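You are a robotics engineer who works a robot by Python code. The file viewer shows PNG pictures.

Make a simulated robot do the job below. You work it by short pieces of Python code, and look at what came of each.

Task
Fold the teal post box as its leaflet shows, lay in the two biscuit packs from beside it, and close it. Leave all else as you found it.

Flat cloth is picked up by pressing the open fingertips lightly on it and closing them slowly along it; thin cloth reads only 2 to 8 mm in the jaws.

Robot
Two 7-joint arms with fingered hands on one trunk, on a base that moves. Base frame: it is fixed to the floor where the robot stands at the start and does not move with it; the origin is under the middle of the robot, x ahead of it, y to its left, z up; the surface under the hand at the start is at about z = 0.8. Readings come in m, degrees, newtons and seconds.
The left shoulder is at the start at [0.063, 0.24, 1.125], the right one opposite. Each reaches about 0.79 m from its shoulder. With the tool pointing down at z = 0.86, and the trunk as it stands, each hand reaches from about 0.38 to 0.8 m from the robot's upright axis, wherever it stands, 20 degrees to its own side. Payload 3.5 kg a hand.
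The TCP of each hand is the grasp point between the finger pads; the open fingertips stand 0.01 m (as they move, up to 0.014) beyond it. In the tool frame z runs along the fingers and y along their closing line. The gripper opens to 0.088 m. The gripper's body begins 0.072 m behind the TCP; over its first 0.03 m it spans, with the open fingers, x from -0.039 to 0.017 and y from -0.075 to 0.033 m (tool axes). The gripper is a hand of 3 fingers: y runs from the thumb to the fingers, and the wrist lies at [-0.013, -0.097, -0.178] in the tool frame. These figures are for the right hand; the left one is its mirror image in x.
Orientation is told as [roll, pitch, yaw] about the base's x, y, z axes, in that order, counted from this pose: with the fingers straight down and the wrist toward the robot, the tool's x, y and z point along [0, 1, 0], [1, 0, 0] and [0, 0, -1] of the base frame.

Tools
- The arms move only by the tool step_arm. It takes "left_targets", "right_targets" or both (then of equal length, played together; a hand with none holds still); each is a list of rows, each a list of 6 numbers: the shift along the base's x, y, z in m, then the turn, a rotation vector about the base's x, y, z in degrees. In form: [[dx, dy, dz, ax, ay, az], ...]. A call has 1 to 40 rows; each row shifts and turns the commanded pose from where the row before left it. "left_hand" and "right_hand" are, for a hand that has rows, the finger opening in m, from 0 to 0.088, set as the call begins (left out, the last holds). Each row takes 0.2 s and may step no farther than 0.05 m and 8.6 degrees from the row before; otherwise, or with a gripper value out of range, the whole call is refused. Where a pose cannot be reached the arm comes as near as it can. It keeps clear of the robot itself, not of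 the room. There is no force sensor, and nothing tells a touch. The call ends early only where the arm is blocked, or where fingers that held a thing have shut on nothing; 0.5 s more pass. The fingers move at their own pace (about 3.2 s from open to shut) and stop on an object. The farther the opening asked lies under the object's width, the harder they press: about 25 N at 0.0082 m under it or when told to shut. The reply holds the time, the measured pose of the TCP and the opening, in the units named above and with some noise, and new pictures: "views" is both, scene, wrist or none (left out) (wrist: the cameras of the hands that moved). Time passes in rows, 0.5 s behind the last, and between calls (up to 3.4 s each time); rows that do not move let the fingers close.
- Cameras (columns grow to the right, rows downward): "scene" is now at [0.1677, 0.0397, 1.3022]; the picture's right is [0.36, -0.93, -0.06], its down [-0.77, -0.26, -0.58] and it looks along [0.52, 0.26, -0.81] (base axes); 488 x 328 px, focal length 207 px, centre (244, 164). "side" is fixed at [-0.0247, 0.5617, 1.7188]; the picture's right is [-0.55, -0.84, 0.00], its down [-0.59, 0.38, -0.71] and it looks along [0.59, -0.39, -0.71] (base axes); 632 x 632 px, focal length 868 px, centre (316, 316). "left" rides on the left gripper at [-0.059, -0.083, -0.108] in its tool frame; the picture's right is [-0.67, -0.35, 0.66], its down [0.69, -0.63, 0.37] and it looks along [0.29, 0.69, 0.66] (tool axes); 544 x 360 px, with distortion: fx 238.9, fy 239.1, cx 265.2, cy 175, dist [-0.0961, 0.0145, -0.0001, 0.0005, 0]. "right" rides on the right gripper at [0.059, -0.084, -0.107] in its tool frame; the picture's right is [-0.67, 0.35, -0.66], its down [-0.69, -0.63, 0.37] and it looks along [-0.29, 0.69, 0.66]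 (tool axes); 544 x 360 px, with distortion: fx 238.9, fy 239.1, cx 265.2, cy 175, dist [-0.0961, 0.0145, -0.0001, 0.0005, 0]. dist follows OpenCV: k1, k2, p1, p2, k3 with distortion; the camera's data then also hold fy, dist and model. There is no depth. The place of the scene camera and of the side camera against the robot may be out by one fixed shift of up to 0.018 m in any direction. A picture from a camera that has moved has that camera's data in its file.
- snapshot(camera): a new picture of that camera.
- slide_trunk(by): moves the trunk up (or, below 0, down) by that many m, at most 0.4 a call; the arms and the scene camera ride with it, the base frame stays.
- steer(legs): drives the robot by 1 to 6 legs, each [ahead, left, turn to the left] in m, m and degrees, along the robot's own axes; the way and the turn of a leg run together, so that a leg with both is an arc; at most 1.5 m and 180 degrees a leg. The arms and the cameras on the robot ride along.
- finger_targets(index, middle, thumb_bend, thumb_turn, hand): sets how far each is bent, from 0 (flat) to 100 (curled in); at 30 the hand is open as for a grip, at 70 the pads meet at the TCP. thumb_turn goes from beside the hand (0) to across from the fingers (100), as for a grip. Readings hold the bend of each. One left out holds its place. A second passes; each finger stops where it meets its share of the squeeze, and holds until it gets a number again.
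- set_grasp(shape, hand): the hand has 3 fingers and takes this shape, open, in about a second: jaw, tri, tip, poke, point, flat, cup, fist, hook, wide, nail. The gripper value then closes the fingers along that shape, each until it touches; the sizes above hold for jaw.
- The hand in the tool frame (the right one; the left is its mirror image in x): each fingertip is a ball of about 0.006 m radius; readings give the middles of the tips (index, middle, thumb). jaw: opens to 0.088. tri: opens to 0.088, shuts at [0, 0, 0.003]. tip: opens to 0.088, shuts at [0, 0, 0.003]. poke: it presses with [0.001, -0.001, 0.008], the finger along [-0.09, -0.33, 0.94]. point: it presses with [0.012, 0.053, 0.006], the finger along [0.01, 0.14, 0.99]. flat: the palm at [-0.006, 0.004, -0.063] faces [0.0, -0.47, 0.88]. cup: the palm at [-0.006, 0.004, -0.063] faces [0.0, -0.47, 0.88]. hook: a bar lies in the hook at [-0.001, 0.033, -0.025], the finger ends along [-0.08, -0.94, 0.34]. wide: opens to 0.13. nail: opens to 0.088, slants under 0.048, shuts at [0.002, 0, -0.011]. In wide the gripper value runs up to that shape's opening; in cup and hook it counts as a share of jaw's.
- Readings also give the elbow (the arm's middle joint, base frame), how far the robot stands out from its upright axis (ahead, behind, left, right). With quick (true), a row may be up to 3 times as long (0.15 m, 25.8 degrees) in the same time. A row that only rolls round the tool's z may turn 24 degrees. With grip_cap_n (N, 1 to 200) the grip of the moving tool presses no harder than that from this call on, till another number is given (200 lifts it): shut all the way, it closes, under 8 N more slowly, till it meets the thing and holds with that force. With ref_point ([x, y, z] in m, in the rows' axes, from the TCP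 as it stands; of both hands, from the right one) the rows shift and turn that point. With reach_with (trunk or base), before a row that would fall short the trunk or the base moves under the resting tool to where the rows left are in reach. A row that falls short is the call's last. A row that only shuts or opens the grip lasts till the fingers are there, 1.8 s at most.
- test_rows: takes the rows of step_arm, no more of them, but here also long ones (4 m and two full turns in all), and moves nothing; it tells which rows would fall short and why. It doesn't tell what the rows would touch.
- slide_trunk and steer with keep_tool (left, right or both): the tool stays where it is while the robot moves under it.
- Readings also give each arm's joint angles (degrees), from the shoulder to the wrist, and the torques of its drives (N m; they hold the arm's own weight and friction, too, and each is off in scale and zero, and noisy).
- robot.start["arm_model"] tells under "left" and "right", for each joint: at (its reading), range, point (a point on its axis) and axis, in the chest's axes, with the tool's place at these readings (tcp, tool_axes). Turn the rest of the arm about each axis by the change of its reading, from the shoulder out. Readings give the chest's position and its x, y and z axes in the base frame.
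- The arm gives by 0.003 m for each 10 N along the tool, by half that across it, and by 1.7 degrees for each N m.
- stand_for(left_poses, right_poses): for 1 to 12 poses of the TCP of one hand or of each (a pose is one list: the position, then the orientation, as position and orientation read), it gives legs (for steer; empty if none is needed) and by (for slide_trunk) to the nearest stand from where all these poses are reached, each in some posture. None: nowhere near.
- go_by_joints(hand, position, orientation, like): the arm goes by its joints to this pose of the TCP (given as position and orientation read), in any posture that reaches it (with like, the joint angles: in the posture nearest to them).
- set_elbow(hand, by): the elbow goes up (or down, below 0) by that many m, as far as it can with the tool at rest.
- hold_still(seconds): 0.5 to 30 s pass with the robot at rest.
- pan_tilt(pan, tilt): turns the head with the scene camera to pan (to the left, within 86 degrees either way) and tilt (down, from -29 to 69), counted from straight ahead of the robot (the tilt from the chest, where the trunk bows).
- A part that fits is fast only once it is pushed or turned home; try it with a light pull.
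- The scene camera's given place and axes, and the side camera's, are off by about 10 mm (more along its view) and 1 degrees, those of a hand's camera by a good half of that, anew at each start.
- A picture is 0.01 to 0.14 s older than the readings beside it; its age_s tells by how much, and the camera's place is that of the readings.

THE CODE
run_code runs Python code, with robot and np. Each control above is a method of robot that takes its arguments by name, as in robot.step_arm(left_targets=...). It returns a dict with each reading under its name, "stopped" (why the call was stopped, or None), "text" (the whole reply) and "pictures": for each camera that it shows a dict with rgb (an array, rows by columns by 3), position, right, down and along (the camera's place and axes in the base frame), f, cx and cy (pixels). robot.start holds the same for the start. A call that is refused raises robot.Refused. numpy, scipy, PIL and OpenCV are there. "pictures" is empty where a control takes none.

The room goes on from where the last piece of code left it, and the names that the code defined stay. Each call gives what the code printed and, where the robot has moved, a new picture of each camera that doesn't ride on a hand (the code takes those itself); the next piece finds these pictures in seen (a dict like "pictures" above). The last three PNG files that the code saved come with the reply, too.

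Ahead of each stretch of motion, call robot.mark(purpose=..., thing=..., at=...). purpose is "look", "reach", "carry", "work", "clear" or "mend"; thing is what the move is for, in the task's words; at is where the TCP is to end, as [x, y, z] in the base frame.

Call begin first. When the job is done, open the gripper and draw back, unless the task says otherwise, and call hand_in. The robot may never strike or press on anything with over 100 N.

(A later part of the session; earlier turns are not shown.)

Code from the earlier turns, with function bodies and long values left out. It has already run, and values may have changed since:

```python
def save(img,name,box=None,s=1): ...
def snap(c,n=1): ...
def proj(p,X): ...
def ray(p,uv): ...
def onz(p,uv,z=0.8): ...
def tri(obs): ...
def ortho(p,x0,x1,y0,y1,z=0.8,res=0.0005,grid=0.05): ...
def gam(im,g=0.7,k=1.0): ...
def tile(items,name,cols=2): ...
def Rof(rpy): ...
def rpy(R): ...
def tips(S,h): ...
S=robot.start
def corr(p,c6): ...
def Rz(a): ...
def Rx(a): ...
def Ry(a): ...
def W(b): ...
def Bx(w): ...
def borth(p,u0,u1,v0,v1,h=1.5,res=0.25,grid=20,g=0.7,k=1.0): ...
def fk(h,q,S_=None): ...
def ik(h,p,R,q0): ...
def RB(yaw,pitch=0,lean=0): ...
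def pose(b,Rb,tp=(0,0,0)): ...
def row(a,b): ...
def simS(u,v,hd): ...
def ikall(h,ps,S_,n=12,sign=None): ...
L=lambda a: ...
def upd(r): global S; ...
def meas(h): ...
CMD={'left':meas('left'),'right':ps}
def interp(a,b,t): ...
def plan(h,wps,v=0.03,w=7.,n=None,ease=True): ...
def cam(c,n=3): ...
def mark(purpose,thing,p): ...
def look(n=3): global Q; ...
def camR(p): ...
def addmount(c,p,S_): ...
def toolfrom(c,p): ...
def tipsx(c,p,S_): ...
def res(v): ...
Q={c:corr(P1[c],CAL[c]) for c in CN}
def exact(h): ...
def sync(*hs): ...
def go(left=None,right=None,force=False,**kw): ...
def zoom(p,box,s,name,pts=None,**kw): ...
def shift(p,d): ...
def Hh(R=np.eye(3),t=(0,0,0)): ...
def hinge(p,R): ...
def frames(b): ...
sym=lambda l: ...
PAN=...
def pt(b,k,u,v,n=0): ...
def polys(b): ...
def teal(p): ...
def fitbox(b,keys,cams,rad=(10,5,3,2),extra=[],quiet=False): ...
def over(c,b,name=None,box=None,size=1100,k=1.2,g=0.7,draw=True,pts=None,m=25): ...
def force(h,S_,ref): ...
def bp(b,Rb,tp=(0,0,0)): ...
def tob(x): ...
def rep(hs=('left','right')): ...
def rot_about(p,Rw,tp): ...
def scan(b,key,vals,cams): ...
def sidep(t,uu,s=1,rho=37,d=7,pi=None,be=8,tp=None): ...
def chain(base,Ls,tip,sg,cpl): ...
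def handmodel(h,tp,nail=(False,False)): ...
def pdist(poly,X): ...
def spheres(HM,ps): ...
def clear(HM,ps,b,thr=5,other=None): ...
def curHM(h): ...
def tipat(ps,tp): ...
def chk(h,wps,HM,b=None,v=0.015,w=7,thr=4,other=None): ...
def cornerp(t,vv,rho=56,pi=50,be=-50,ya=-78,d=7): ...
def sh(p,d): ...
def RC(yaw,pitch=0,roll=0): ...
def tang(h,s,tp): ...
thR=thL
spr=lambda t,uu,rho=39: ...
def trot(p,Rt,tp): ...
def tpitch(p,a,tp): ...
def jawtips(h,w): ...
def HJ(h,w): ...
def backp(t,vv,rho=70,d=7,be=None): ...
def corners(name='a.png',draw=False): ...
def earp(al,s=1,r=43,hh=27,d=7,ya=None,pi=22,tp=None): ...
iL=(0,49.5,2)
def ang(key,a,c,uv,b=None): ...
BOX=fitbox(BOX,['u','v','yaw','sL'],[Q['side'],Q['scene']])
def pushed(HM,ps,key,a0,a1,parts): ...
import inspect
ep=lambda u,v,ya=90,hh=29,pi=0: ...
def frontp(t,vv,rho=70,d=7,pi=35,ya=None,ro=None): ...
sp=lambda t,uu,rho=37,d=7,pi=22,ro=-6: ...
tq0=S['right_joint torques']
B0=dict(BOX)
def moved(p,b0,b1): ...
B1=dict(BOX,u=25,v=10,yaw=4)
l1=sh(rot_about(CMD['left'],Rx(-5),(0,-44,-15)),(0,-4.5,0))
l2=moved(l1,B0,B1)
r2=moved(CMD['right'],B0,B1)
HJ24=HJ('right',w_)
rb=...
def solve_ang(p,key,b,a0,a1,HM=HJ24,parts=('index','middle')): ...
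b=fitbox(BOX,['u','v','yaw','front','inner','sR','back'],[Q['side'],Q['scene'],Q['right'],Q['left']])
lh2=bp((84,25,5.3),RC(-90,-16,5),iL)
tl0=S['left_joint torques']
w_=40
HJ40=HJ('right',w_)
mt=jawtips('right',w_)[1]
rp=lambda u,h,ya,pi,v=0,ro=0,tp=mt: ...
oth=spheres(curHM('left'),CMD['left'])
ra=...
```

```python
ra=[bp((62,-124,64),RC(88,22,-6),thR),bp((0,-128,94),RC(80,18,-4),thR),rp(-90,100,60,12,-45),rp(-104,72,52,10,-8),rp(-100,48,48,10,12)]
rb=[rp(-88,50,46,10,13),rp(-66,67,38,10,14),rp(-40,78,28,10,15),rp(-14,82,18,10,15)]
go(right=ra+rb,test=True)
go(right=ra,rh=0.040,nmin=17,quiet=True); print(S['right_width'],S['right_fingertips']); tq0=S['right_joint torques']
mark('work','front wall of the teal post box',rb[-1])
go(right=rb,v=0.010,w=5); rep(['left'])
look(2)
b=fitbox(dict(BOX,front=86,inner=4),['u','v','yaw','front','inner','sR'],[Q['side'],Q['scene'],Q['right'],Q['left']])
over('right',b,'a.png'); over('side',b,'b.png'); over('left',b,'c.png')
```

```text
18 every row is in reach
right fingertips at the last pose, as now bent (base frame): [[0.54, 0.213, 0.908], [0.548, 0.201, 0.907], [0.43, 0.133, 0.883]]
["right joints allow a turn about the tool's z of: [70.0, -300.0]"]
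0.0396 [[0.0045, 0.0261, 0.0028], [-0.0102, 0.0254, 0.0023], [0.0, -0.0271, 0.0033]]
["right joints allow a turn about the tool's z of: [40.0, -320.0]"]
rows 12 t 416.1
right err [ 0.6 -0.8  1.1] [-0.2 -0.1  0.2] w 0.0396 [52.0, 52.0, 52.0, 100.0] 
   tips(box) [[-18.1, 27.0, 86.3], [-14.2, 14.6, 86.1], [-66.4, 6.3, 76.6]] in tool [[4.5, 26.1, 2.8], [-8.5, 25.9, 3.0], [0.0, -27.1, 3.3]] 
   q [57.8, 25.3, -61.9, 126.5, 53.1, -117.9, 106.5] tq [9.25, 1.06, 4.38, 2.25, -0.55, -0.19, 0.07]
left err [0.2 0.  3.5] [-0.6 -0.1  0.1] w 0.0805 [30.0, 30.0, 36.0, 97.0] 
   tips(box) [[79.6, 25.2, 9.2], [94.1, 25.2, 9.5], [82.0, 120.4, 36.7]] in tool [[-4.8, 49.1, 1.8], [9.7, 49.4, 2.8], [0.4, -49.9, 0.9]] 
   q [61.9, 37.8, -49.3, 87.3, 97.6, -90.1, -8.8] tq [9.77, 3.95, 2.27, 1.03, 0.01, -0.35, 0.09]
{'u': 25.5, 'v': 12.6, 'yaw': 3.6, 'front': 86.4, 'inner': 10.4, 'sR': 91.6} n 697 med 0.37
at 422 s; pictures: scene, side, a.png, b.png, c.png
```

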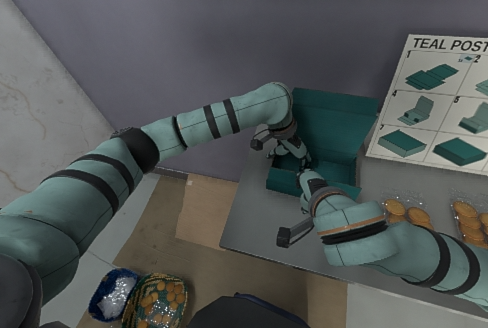

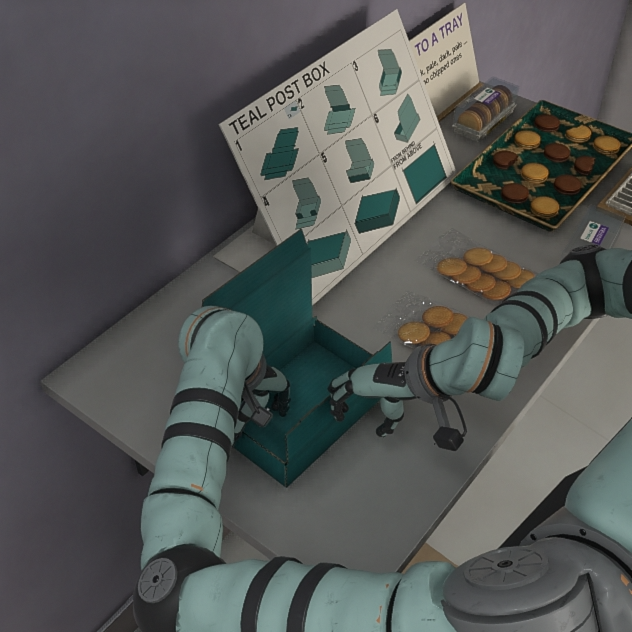

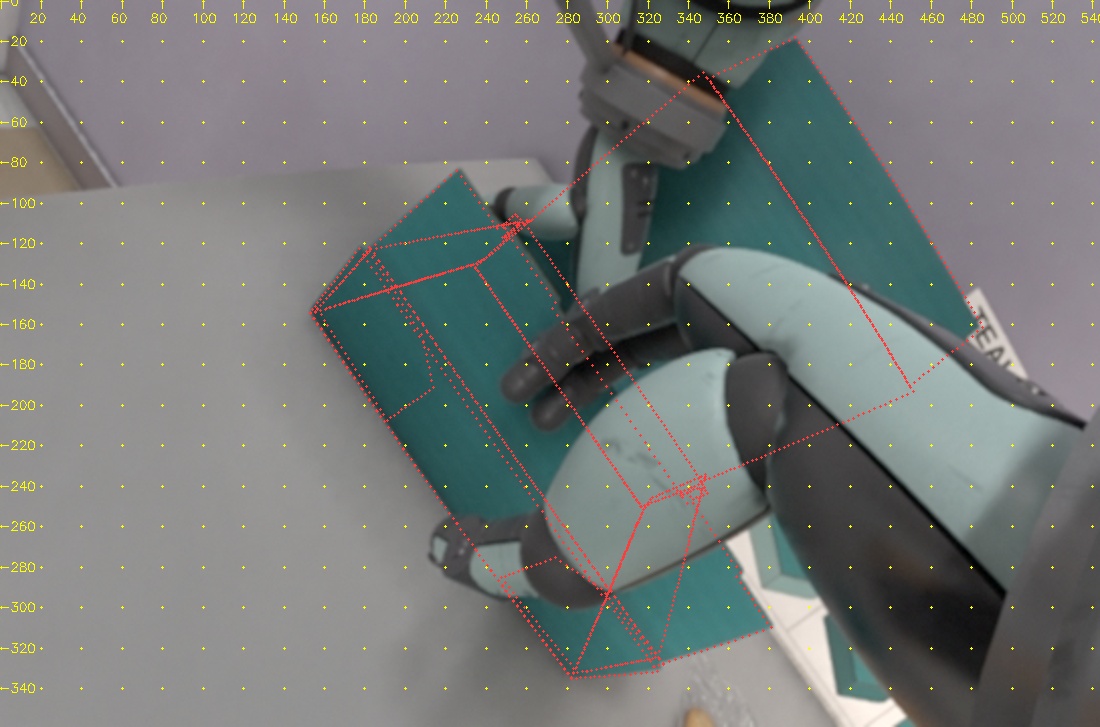

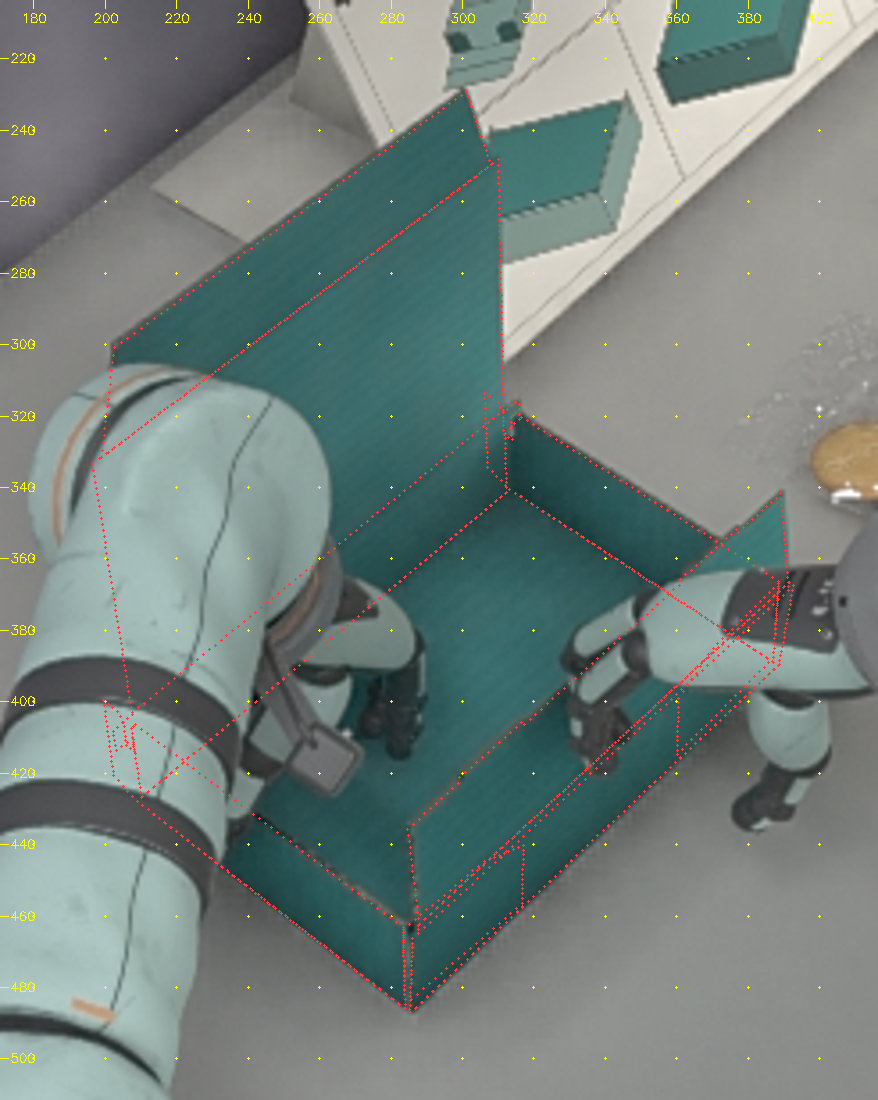

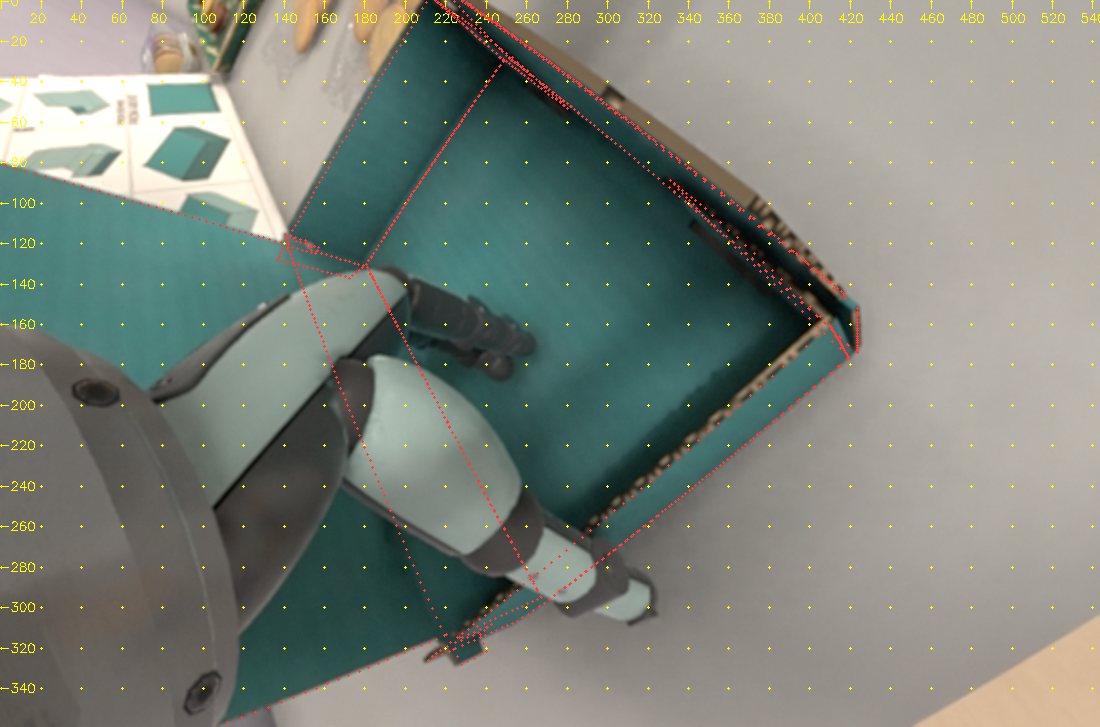

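```python
BOX.update(b)
def ip(t,ya,pi,v,s=32,d=7):
    a=np.radians(t); return rp(4.7*np.sin(a/2)+s*np.sin(a)-d*np.cos(a),49.9+4.7*np.cos(a/2)+s*np.cos(a)+d*np.sin(a),ya,pi,v)
rc=[ip(20,14,9,13),ip(45,10,8,9),ip(70,6,6,2),ip(90,3,4,-3),ip(112,1,3,-7)]
go(right=rc+[ip(135,0,2,-9),bp((2.3,0,22),RC(0,0,0))],test=True)
for p in rc: print([c for c in clear(HJ40,p,dict(BOX,front=90,inner=90),8,oth) if 'other' in c or 'thumb' in c])
mark('work','inner wall of the teal post box',bp((2.3,0,22),RC(0,0,0)))
go(right=rc,v=0.007,w=5); rep(['left'])
look(2)
b=fitbox(dict(BOX,front=90,inner=112),['u','v','yaw','front','sR'],[Q['side'],Q['scene'],Q['right'],Q['left']])
over('right',b,'a.png'); over('side',b,'b.png'); over('left',b,'c.png')
```

```text
5 every row is in reach
right fingertips at the last pose, as now bent (base frame): [[0.56, 0.183, 0.82], [0.564, 0.17, 0.82], [0.51, 0.164, 0.82]]
[]
[]
[]
['index/other.index 13', 'index/other.palm 16']
['index/other.index 12', 'index/other.palm 15']
["right joints allow a turn about the tool's z of: [30.0, -180.0]"]
rows 14 t 428.2
right err [-0.4 -2.1  1. ] [-0.4 -0.4  0.2] w 0.0408 [52.0, 51.0, 52.0, 100.0] 
   tips(box) [[35.3, 4.6, 51.4], [36.4, -9.4, 51.9], [-17.6, -1.1, 47.8]] in tool [[4.5, 26.1, 2.8], [-9.5, 26.9, 2.4], [0.0, -27.1, 3.3]] 
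   q [58.1, 20.1, -58.0, 110.7, 57.3, -123.3, 114.6] tq [9.35, 0.76, 3.04, 1.85, -0.11, 0.01, -0.11]
left err [ 0.2 -0.   3.6] [-0.6 -0.1  0.1] w 0.0807 [30.0, 30.0, 36.0, 97.0] 
   tips(box) [[79.3, 23.7, 9.3], [93.3, 23.1, 8.2], [82.1, 118.9, 36.8]] in tool [[-4.8, 49.1, 1.8], [9.1, 50.3, 3.9], [0.4, -49.9, 0.9]] 
   q [61.9, 37.8, -49.2, 87.3, 97.6, -90.1, -8.9] tq [9.49, 4.04, 2.19, 0.69, -0.09, -0.39, 0.05]
{'u': 25.4, 'v': 12.5, 'yaw': 3.7, 'front': 87.8, 'sR': 90.2} n 543 med 0.35
at 434 s; pictures: scene, side, a.png, b.png, c.png
```

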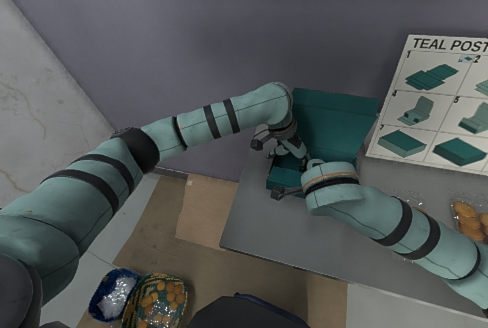

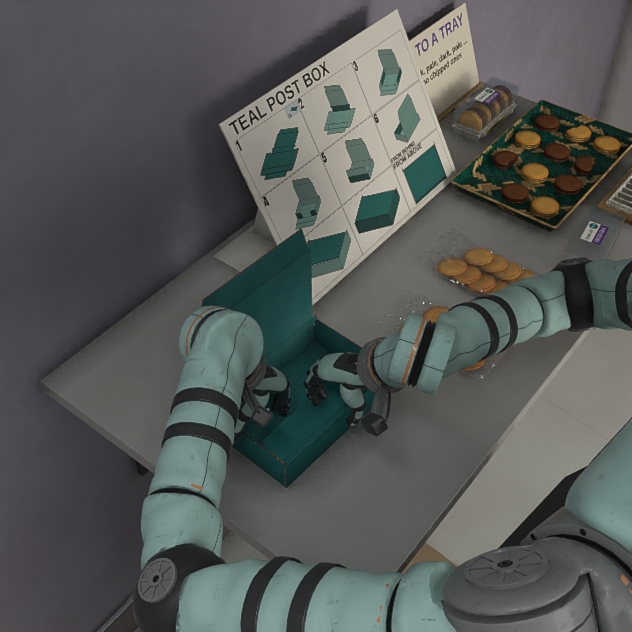

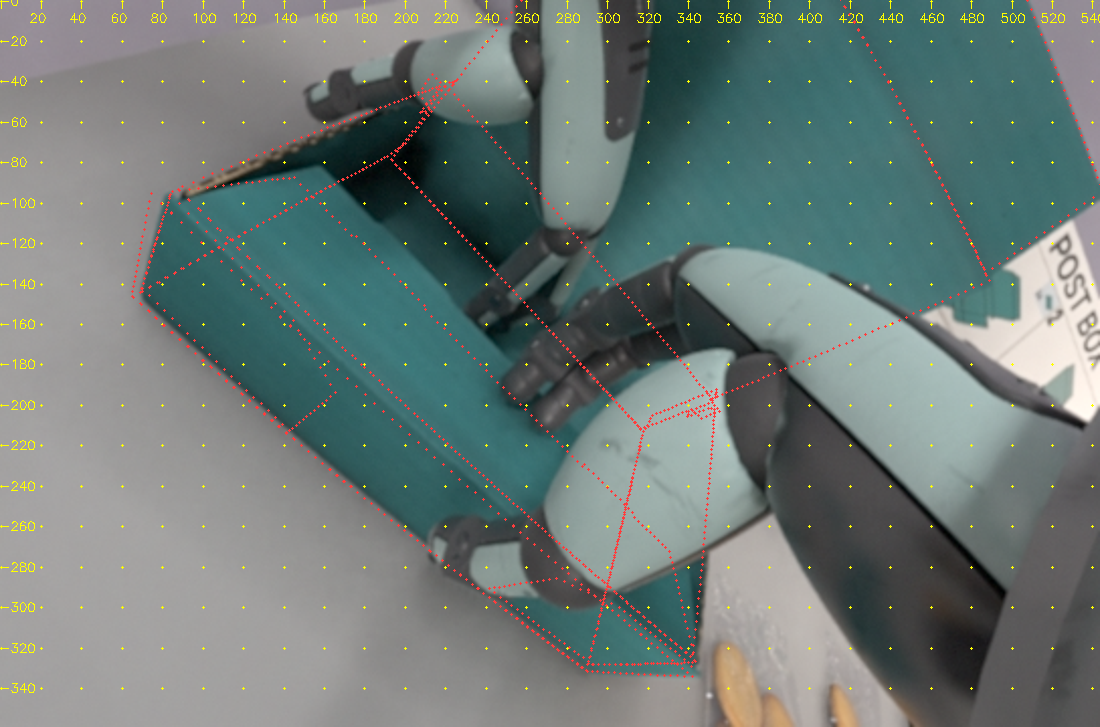

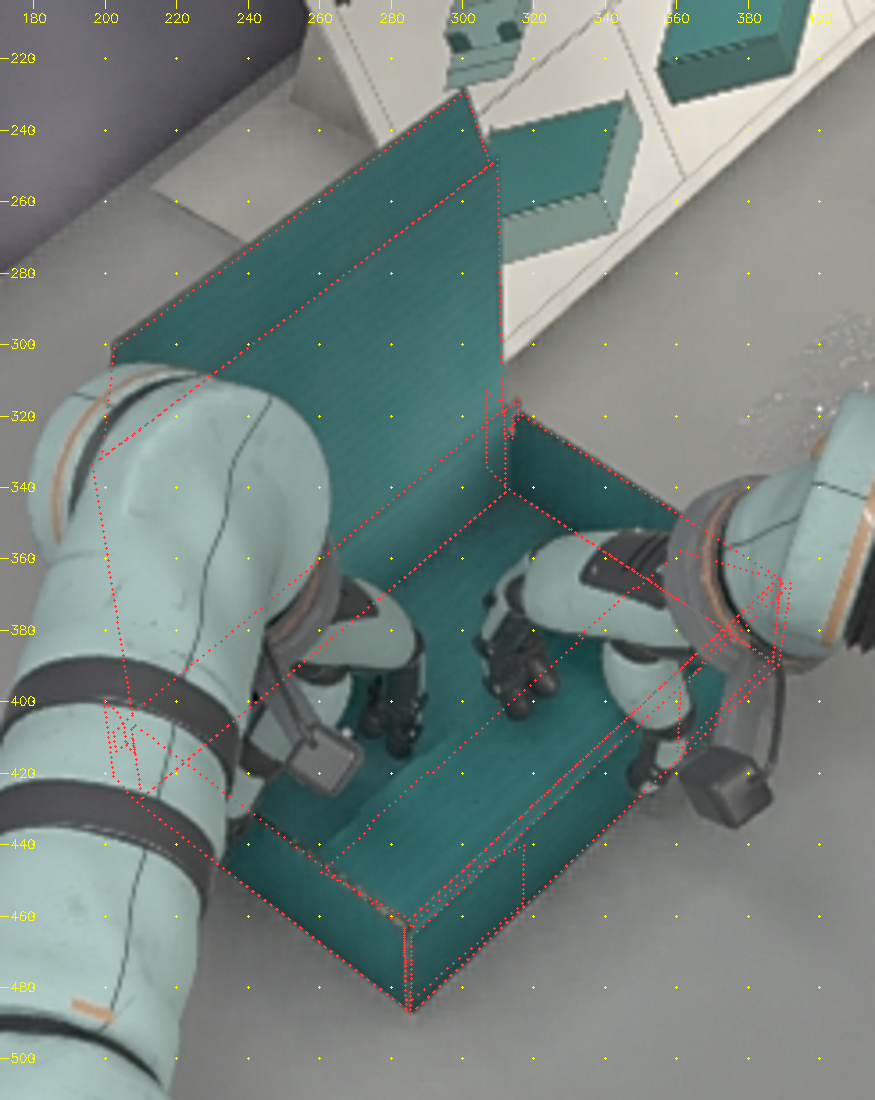

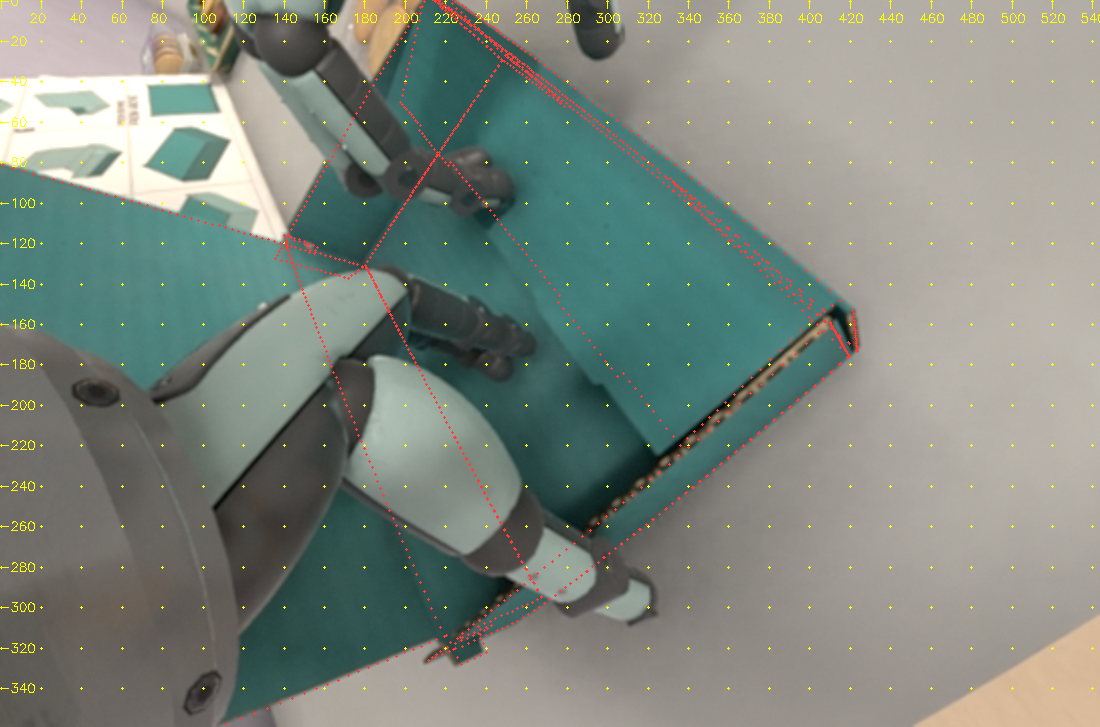

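```python
BOX.update(b)
go(right=[bp((12,-3,43),RC(0.5,2,0)),bp((11,-3,33),RC(0,1,0))],rh=0.025,nmin=4,ease=False); tq1=S['right_joint torques']
go(right=[bp((7,-3,26.5),RC(0,0,0)),bp((2.3,-3,23.5),RC(0,0,0))],rh=0.0,nmin=4,ease=False,pad=3,grip_cap_n=10); print(force('right',S,tq1)); rep(['left'])
look(3)
b=fitbox(dict(BOX,front=90,inner=180),['u','v','yaw','front','sR'],[Q['side'],Q['scene'],Q['right'],Q['left']])
over('right',b,'a.png',draw=False); over('side',b,'b.png',draw=False); over('left',b,'c.png',box=(200,0,450,200),g=0.55,draw=False)
```

```text
["right joints allow a turn about the tool's z of: [40.0, -190.0]"]
rows 4 t 437.6
right err [-0.5 -0.7  2.3] [-0.1 -0.1  0.1] w 0.0261 [60.0, 58.0, 59.0, 100.0] 
   tips(box) [[27.6, 1.6, 33.0], [29.5, -12.8, 32.8], [-6.0, -3.5, 33.7]] in tool [[5.2, 17.1, 2.6], [-9.2, 19.0, 2.9], [0.1, -16.5, 1.3]] 
   q [56.9, 20.5, -58.3, 108.5, 56.5, -120.0, 113.2] tq [8.79, 1.25, 3.68, 1.65, -0.12, -0.36, -0.07]
["right joints allow a turn about the tool's z of: [40.0, -180.0]"]
rows 4 t 440.6
right err [ 0.8 -0.3  2.5] [-0.2 -0.5  0.1] w 0.0192 [64.0, 63.0, 63.0, 100.0] 
   tips(box) [[16.4, 1.8, 22.8], [18.7, -12.3, 23.0], [-7.0, -3.1, 24.9]] in tool [[5.2, 13.3, 3.2], [-8.9, 15.6, 3.1], [0.3, -10.1, 1.0]] 
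   q [55.8, 20.3, -59.1, 109.0, 56.0, -120.6, 113.9] tq [7.78, -0.1, 2.37, 2.84, 0.77, 0.01, -0.05]
[ 5.63    0.1457 -0.549 ]
left err [ 0.5 -0.4  3.7] [-0.6 -0.1  0.1] w 0.0807 [30.0, 30.0, 36.0, 97.0] 
   tips(box) [[79.7, 23.2, 9.4], [93.6, 22.3, 9.7], [82.9, 118.4, 36.8]] in tool [[-4.8, 49.1, 1.8], [9.1, 50.2, 2.5], [0.4, -49.9, 0.9]] 
   q [61.9, 37.8, -49.2, 87.4, 97.7, -90.1, -8.9] tq [9.79, 4.75, 2.31, 0.73, -0.17, -0.4, 0.09]
{'u': 25.4, 'v': 11.4, 'yaw': 3.8, 'front': 88.6, 'sR': 91.7} n 582 med 0.36
at 448 s; pictures: scene, side, a.png, b.png, c.png
```

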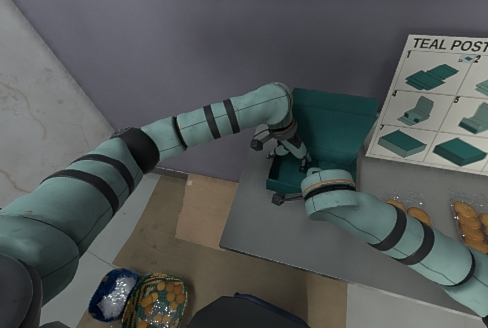

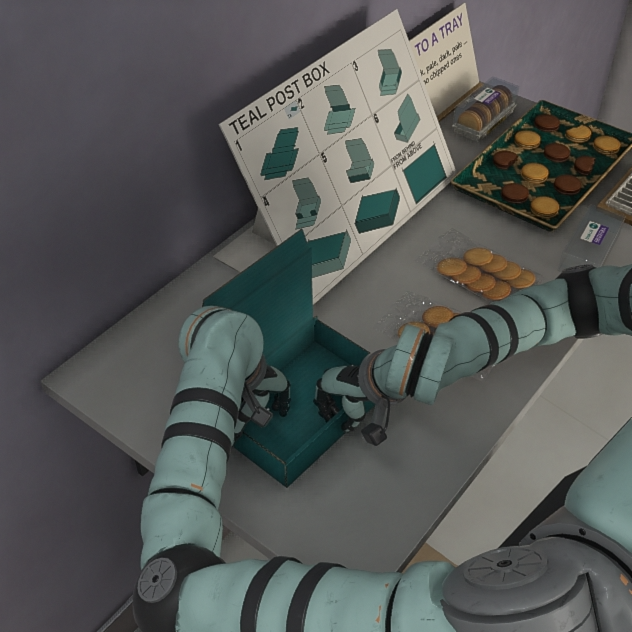

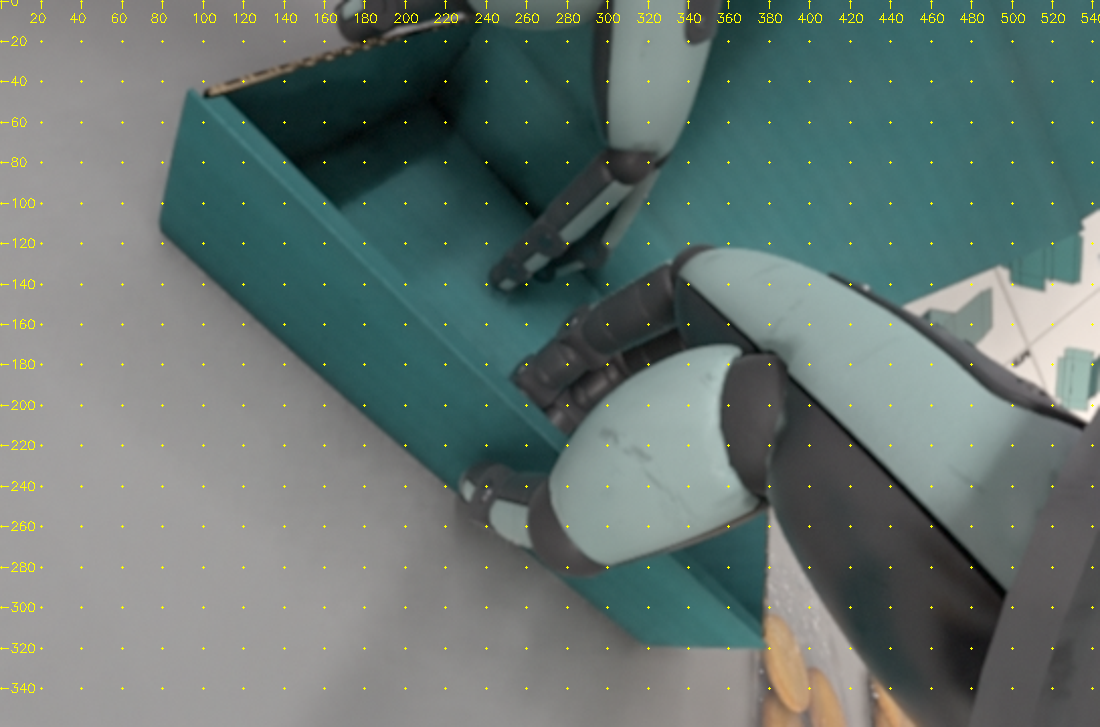

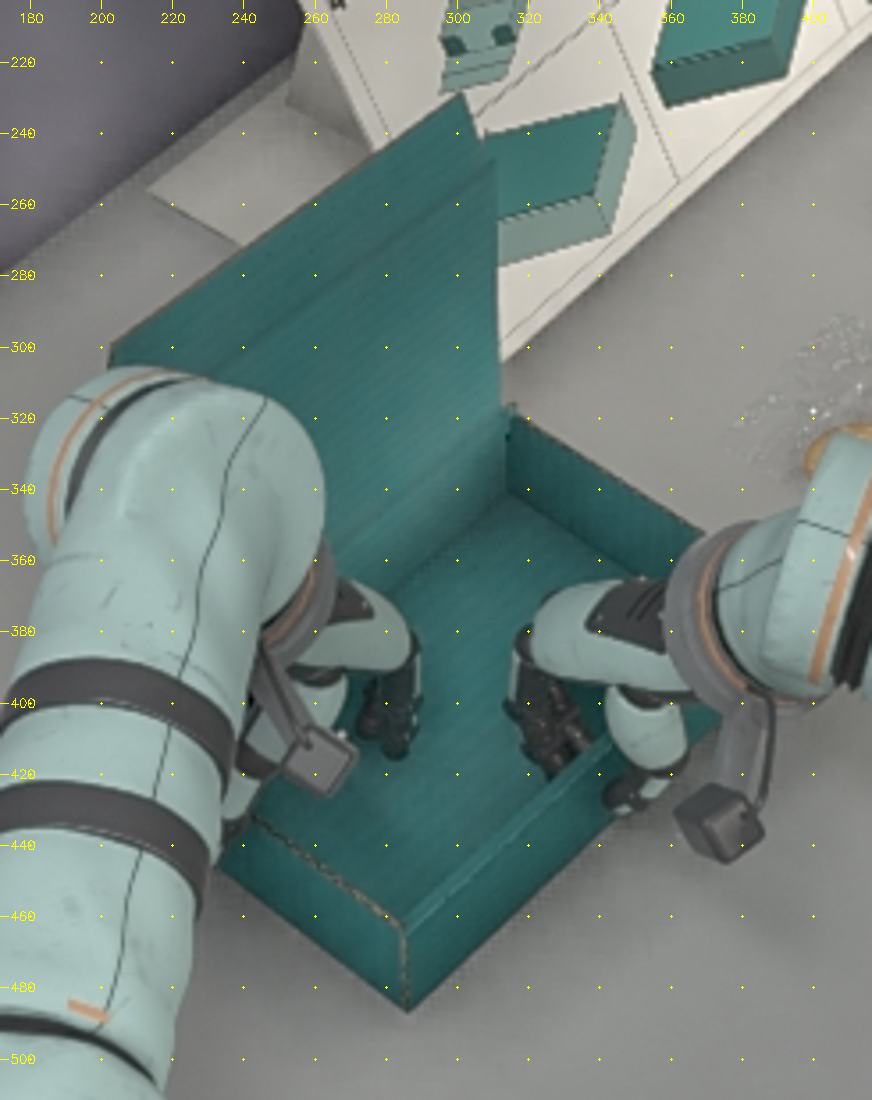

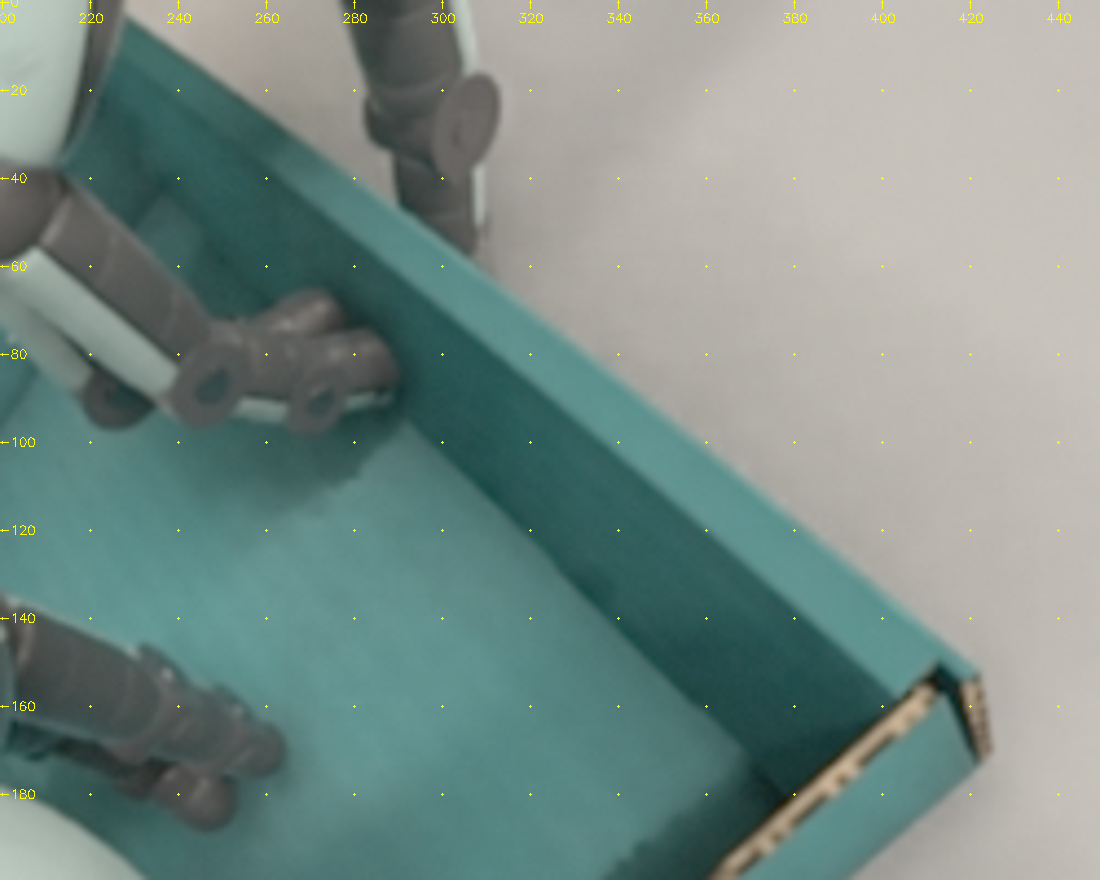

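```python
print(S['text'])
r=go(right=[sh(CMD['right'],(0,0,3))],rh=0.0,nmin=2,ease=False,pad=4,grip_cap_n=20); rep(['left'])
look(3)
over('right',b,'a.png',draw=False); over('left',b,'c.png',box=(200,0,450,200),g=0.55,draw=False)
```

```text
time: 440.6
left_position: [0.5943, 0.2621, 0.8244]
left_orientation: [5.3, 15.3, -72.7]
left_width: 0.0807
left_shape: jaw
left_bend: [30.0, 30.0, 36.0, 97.0]
left_fingertips: [[-0.0048, 0.0491, 0.0018], [0.0091, 0.0502, 0.0025], [0.0004, -0.0499, 0.0009]]
left_joint angles: [61.9, 37.8, -49.2, 87.4, 97.7, -90.1, -8.9]
left_joint torques: [9.79, 4.75, 2.31, 0.73, -0.17, -0.4, 0.09]
left_elbow: [0.3367, 0.4695, 1.0]
right_position: [0.5376, 0.169, 0.8259]
right_orientation: [-0.3, -0.5, 16.2]
right_width: 0.0192
right_shape: wide
right_bend: [64.0, 63.0, 63.0, 100.0]
right_fingertips: [[0.0052, 0.0133, 0.0032], [-0.0089, 0.0156, 0.0031], [0.0003, -0.0101, 0.001]]
right_joint angles: [55.8, 20.3, -59.1, 109.0, 56.0, -120.6, 113.9]
right_joint torques: [7.78, -0.1, 2.37, 2.84, 0.77, 0.01, -0.05]
right_elbow: [0.4573, -0.1518, 0.9387]
right joints allow a turn about the tool's z of: [40.0, -180.0]
trunk travel left (down, up): [-0.208, 0.246]
robot x, y, heading: [0.0998, 0.0534, 12.4]
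stands out: [0.573, 0.245, 0.43, 0.336]
chest position: [0.1195, 0.0585, 1.135]
chest axes: [[0.964, 0.2101, -0.1629], [-0.2131, 0.977, -0.0006], [0.159, 0.0353, 0.9866]]
head pan, tilt: [21.6, 45.7]
["right joints allow a turn about the tool's z of: [40.0, -180.0]"]
rows 2 t 452.0
right err [ 1.  -1.8  0.9] [-0.4 -0.4 -0.1] w 0.0156 [65.0, 64.0, 65.0, 100.0] 
   tips(box) [[15.3, 2.1, 25.8], [15.9, -12.7, 24.9], [-5.5, -3.3, 26.2]] in tool [[7.0, 12.1, 1.6], [-7.8, 12.8, 2.6], [1.6, -8.7, 1.1]] 
   q [55.7, 20.3, -58.9, 109.2, 56.3, -121.2, 114.2] tq [8.75, -1.16, 2.95, 4.09, 0.56, 0.17, -0.09]
left err [-0.3 -0.3  3.4] [-0.6  0.1 -0.1] w 0.0806 [30.0, 30.0, 36.0, 97.0] 
   tips(box) [[78.7, 23.4, 9.1], [92.6, 22.4, 9.3], [82.2, 118.6, 36.6]] in tool [[-4.8, 49.1, 1.8], [9.1, 50.2, 2.5], [0.4, -49.9, 0.9]] 
   q [61.9, 37.8, -49.3, 87.5, 97.8, -90.2, -8.9] tq [10.13, 4.83, 2.76, 0.59, -0.41, -0.36, 0.1]
at 460 s; pictures: scene, side, a.png, c.png
```

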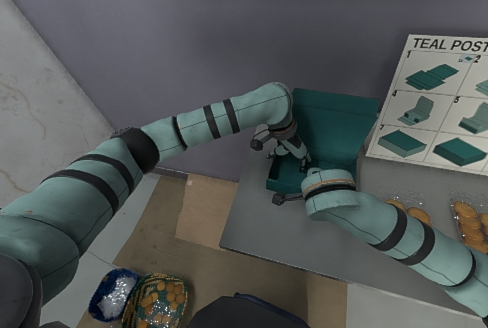

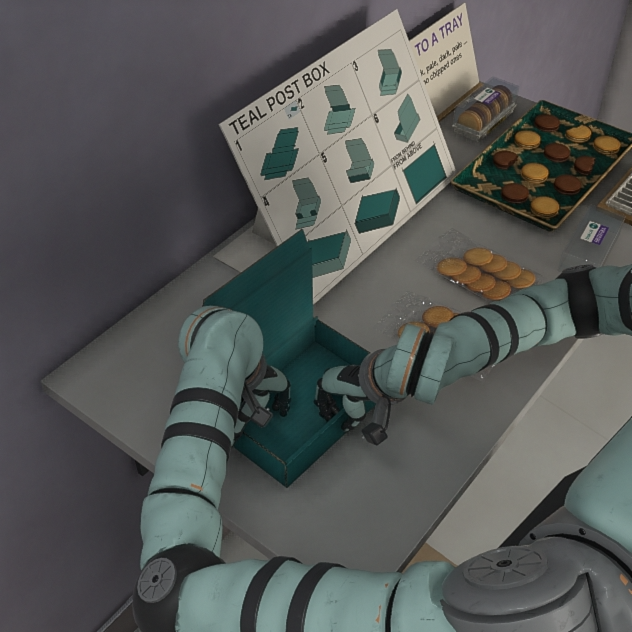

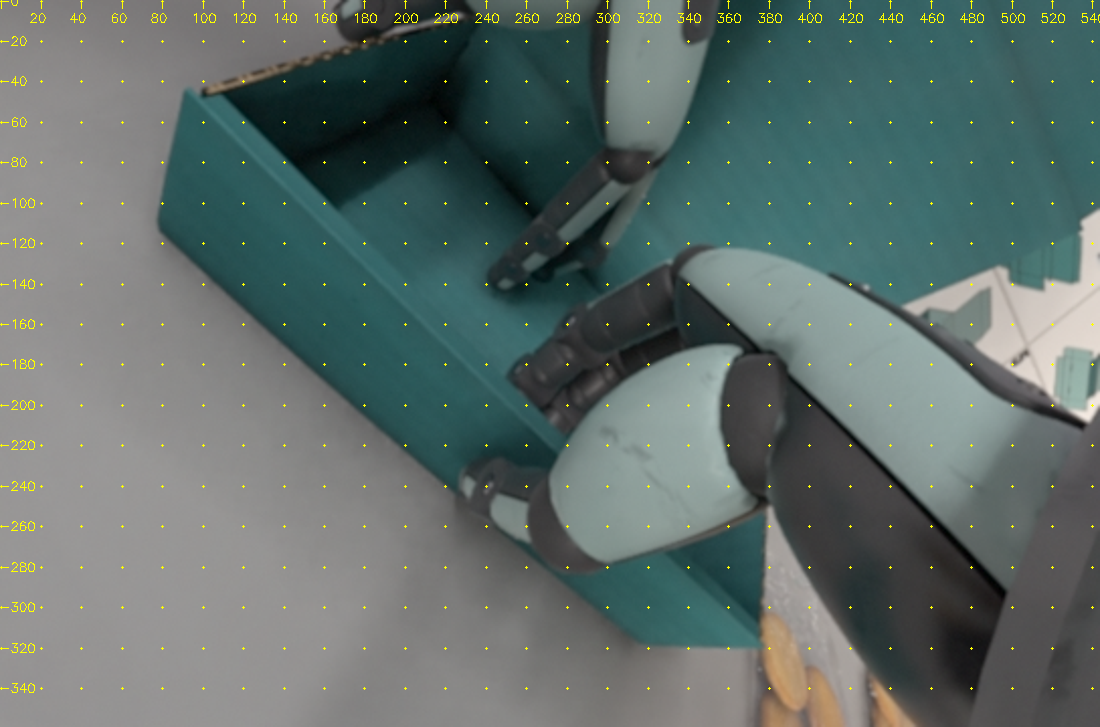

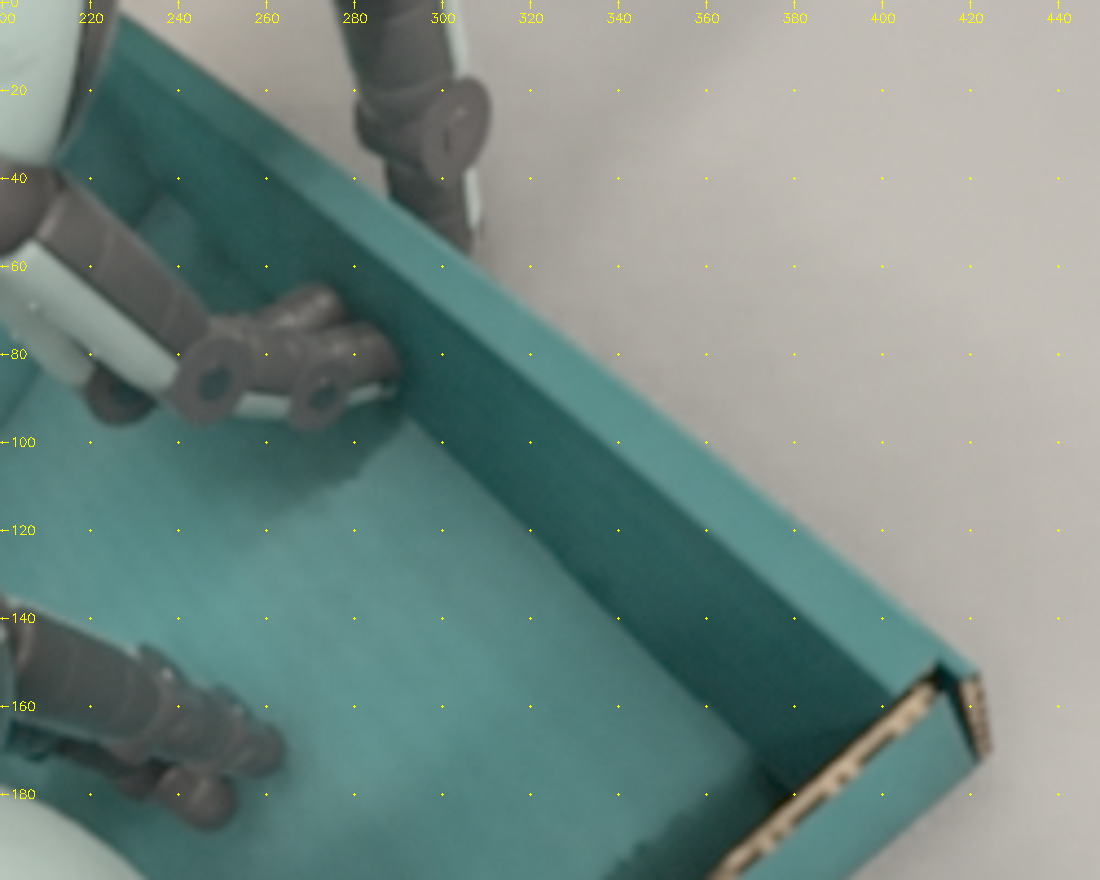

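```python
BOX.update(b); BOX.update(inner=168)
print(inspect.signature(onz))
def onh(p,uv,h): return np.round(tob(onz(p,uv,0.8+h/1000)),1)
p=Q['left']
for uv in [(293,96),(322,124),(330,132),(362,164),(378,182)]: print(uv,onh(p,uv,1.7))
for uv in [(280,49),(404,160),(412,151),(300,52),(420,154)]: print(uv,onh(p,uv,51))
print(onh(p,(424,172),0.9))
im=p['rgb'].astype(float)[:,:,1]
c=np.clip((im[60:200,280:440]-20)/(110-20),0,1)**0.8*255
save(np.repeat(c[:,:,None],3,2),'a.png',s=7)
over('left',BOX,'c.png',box=(280,60,440,200),g=0.55)
over('right',BOX,'b.png',box=(60,20,180,130),g=0.55)
```

```text
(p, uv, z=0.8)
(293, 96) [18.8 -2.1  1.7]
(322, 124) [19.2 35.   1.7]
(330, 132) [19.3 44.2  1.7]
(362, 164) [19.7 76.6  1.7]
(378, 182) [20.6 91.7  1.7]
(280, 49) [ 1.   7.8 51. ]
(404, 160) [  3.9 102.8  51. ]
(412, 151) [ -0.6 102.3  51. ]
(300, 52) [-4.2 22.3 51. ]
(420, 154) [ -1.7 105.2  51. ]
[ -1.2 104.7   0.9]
at 460 s; pictures: a.png, c.png, b.png
```

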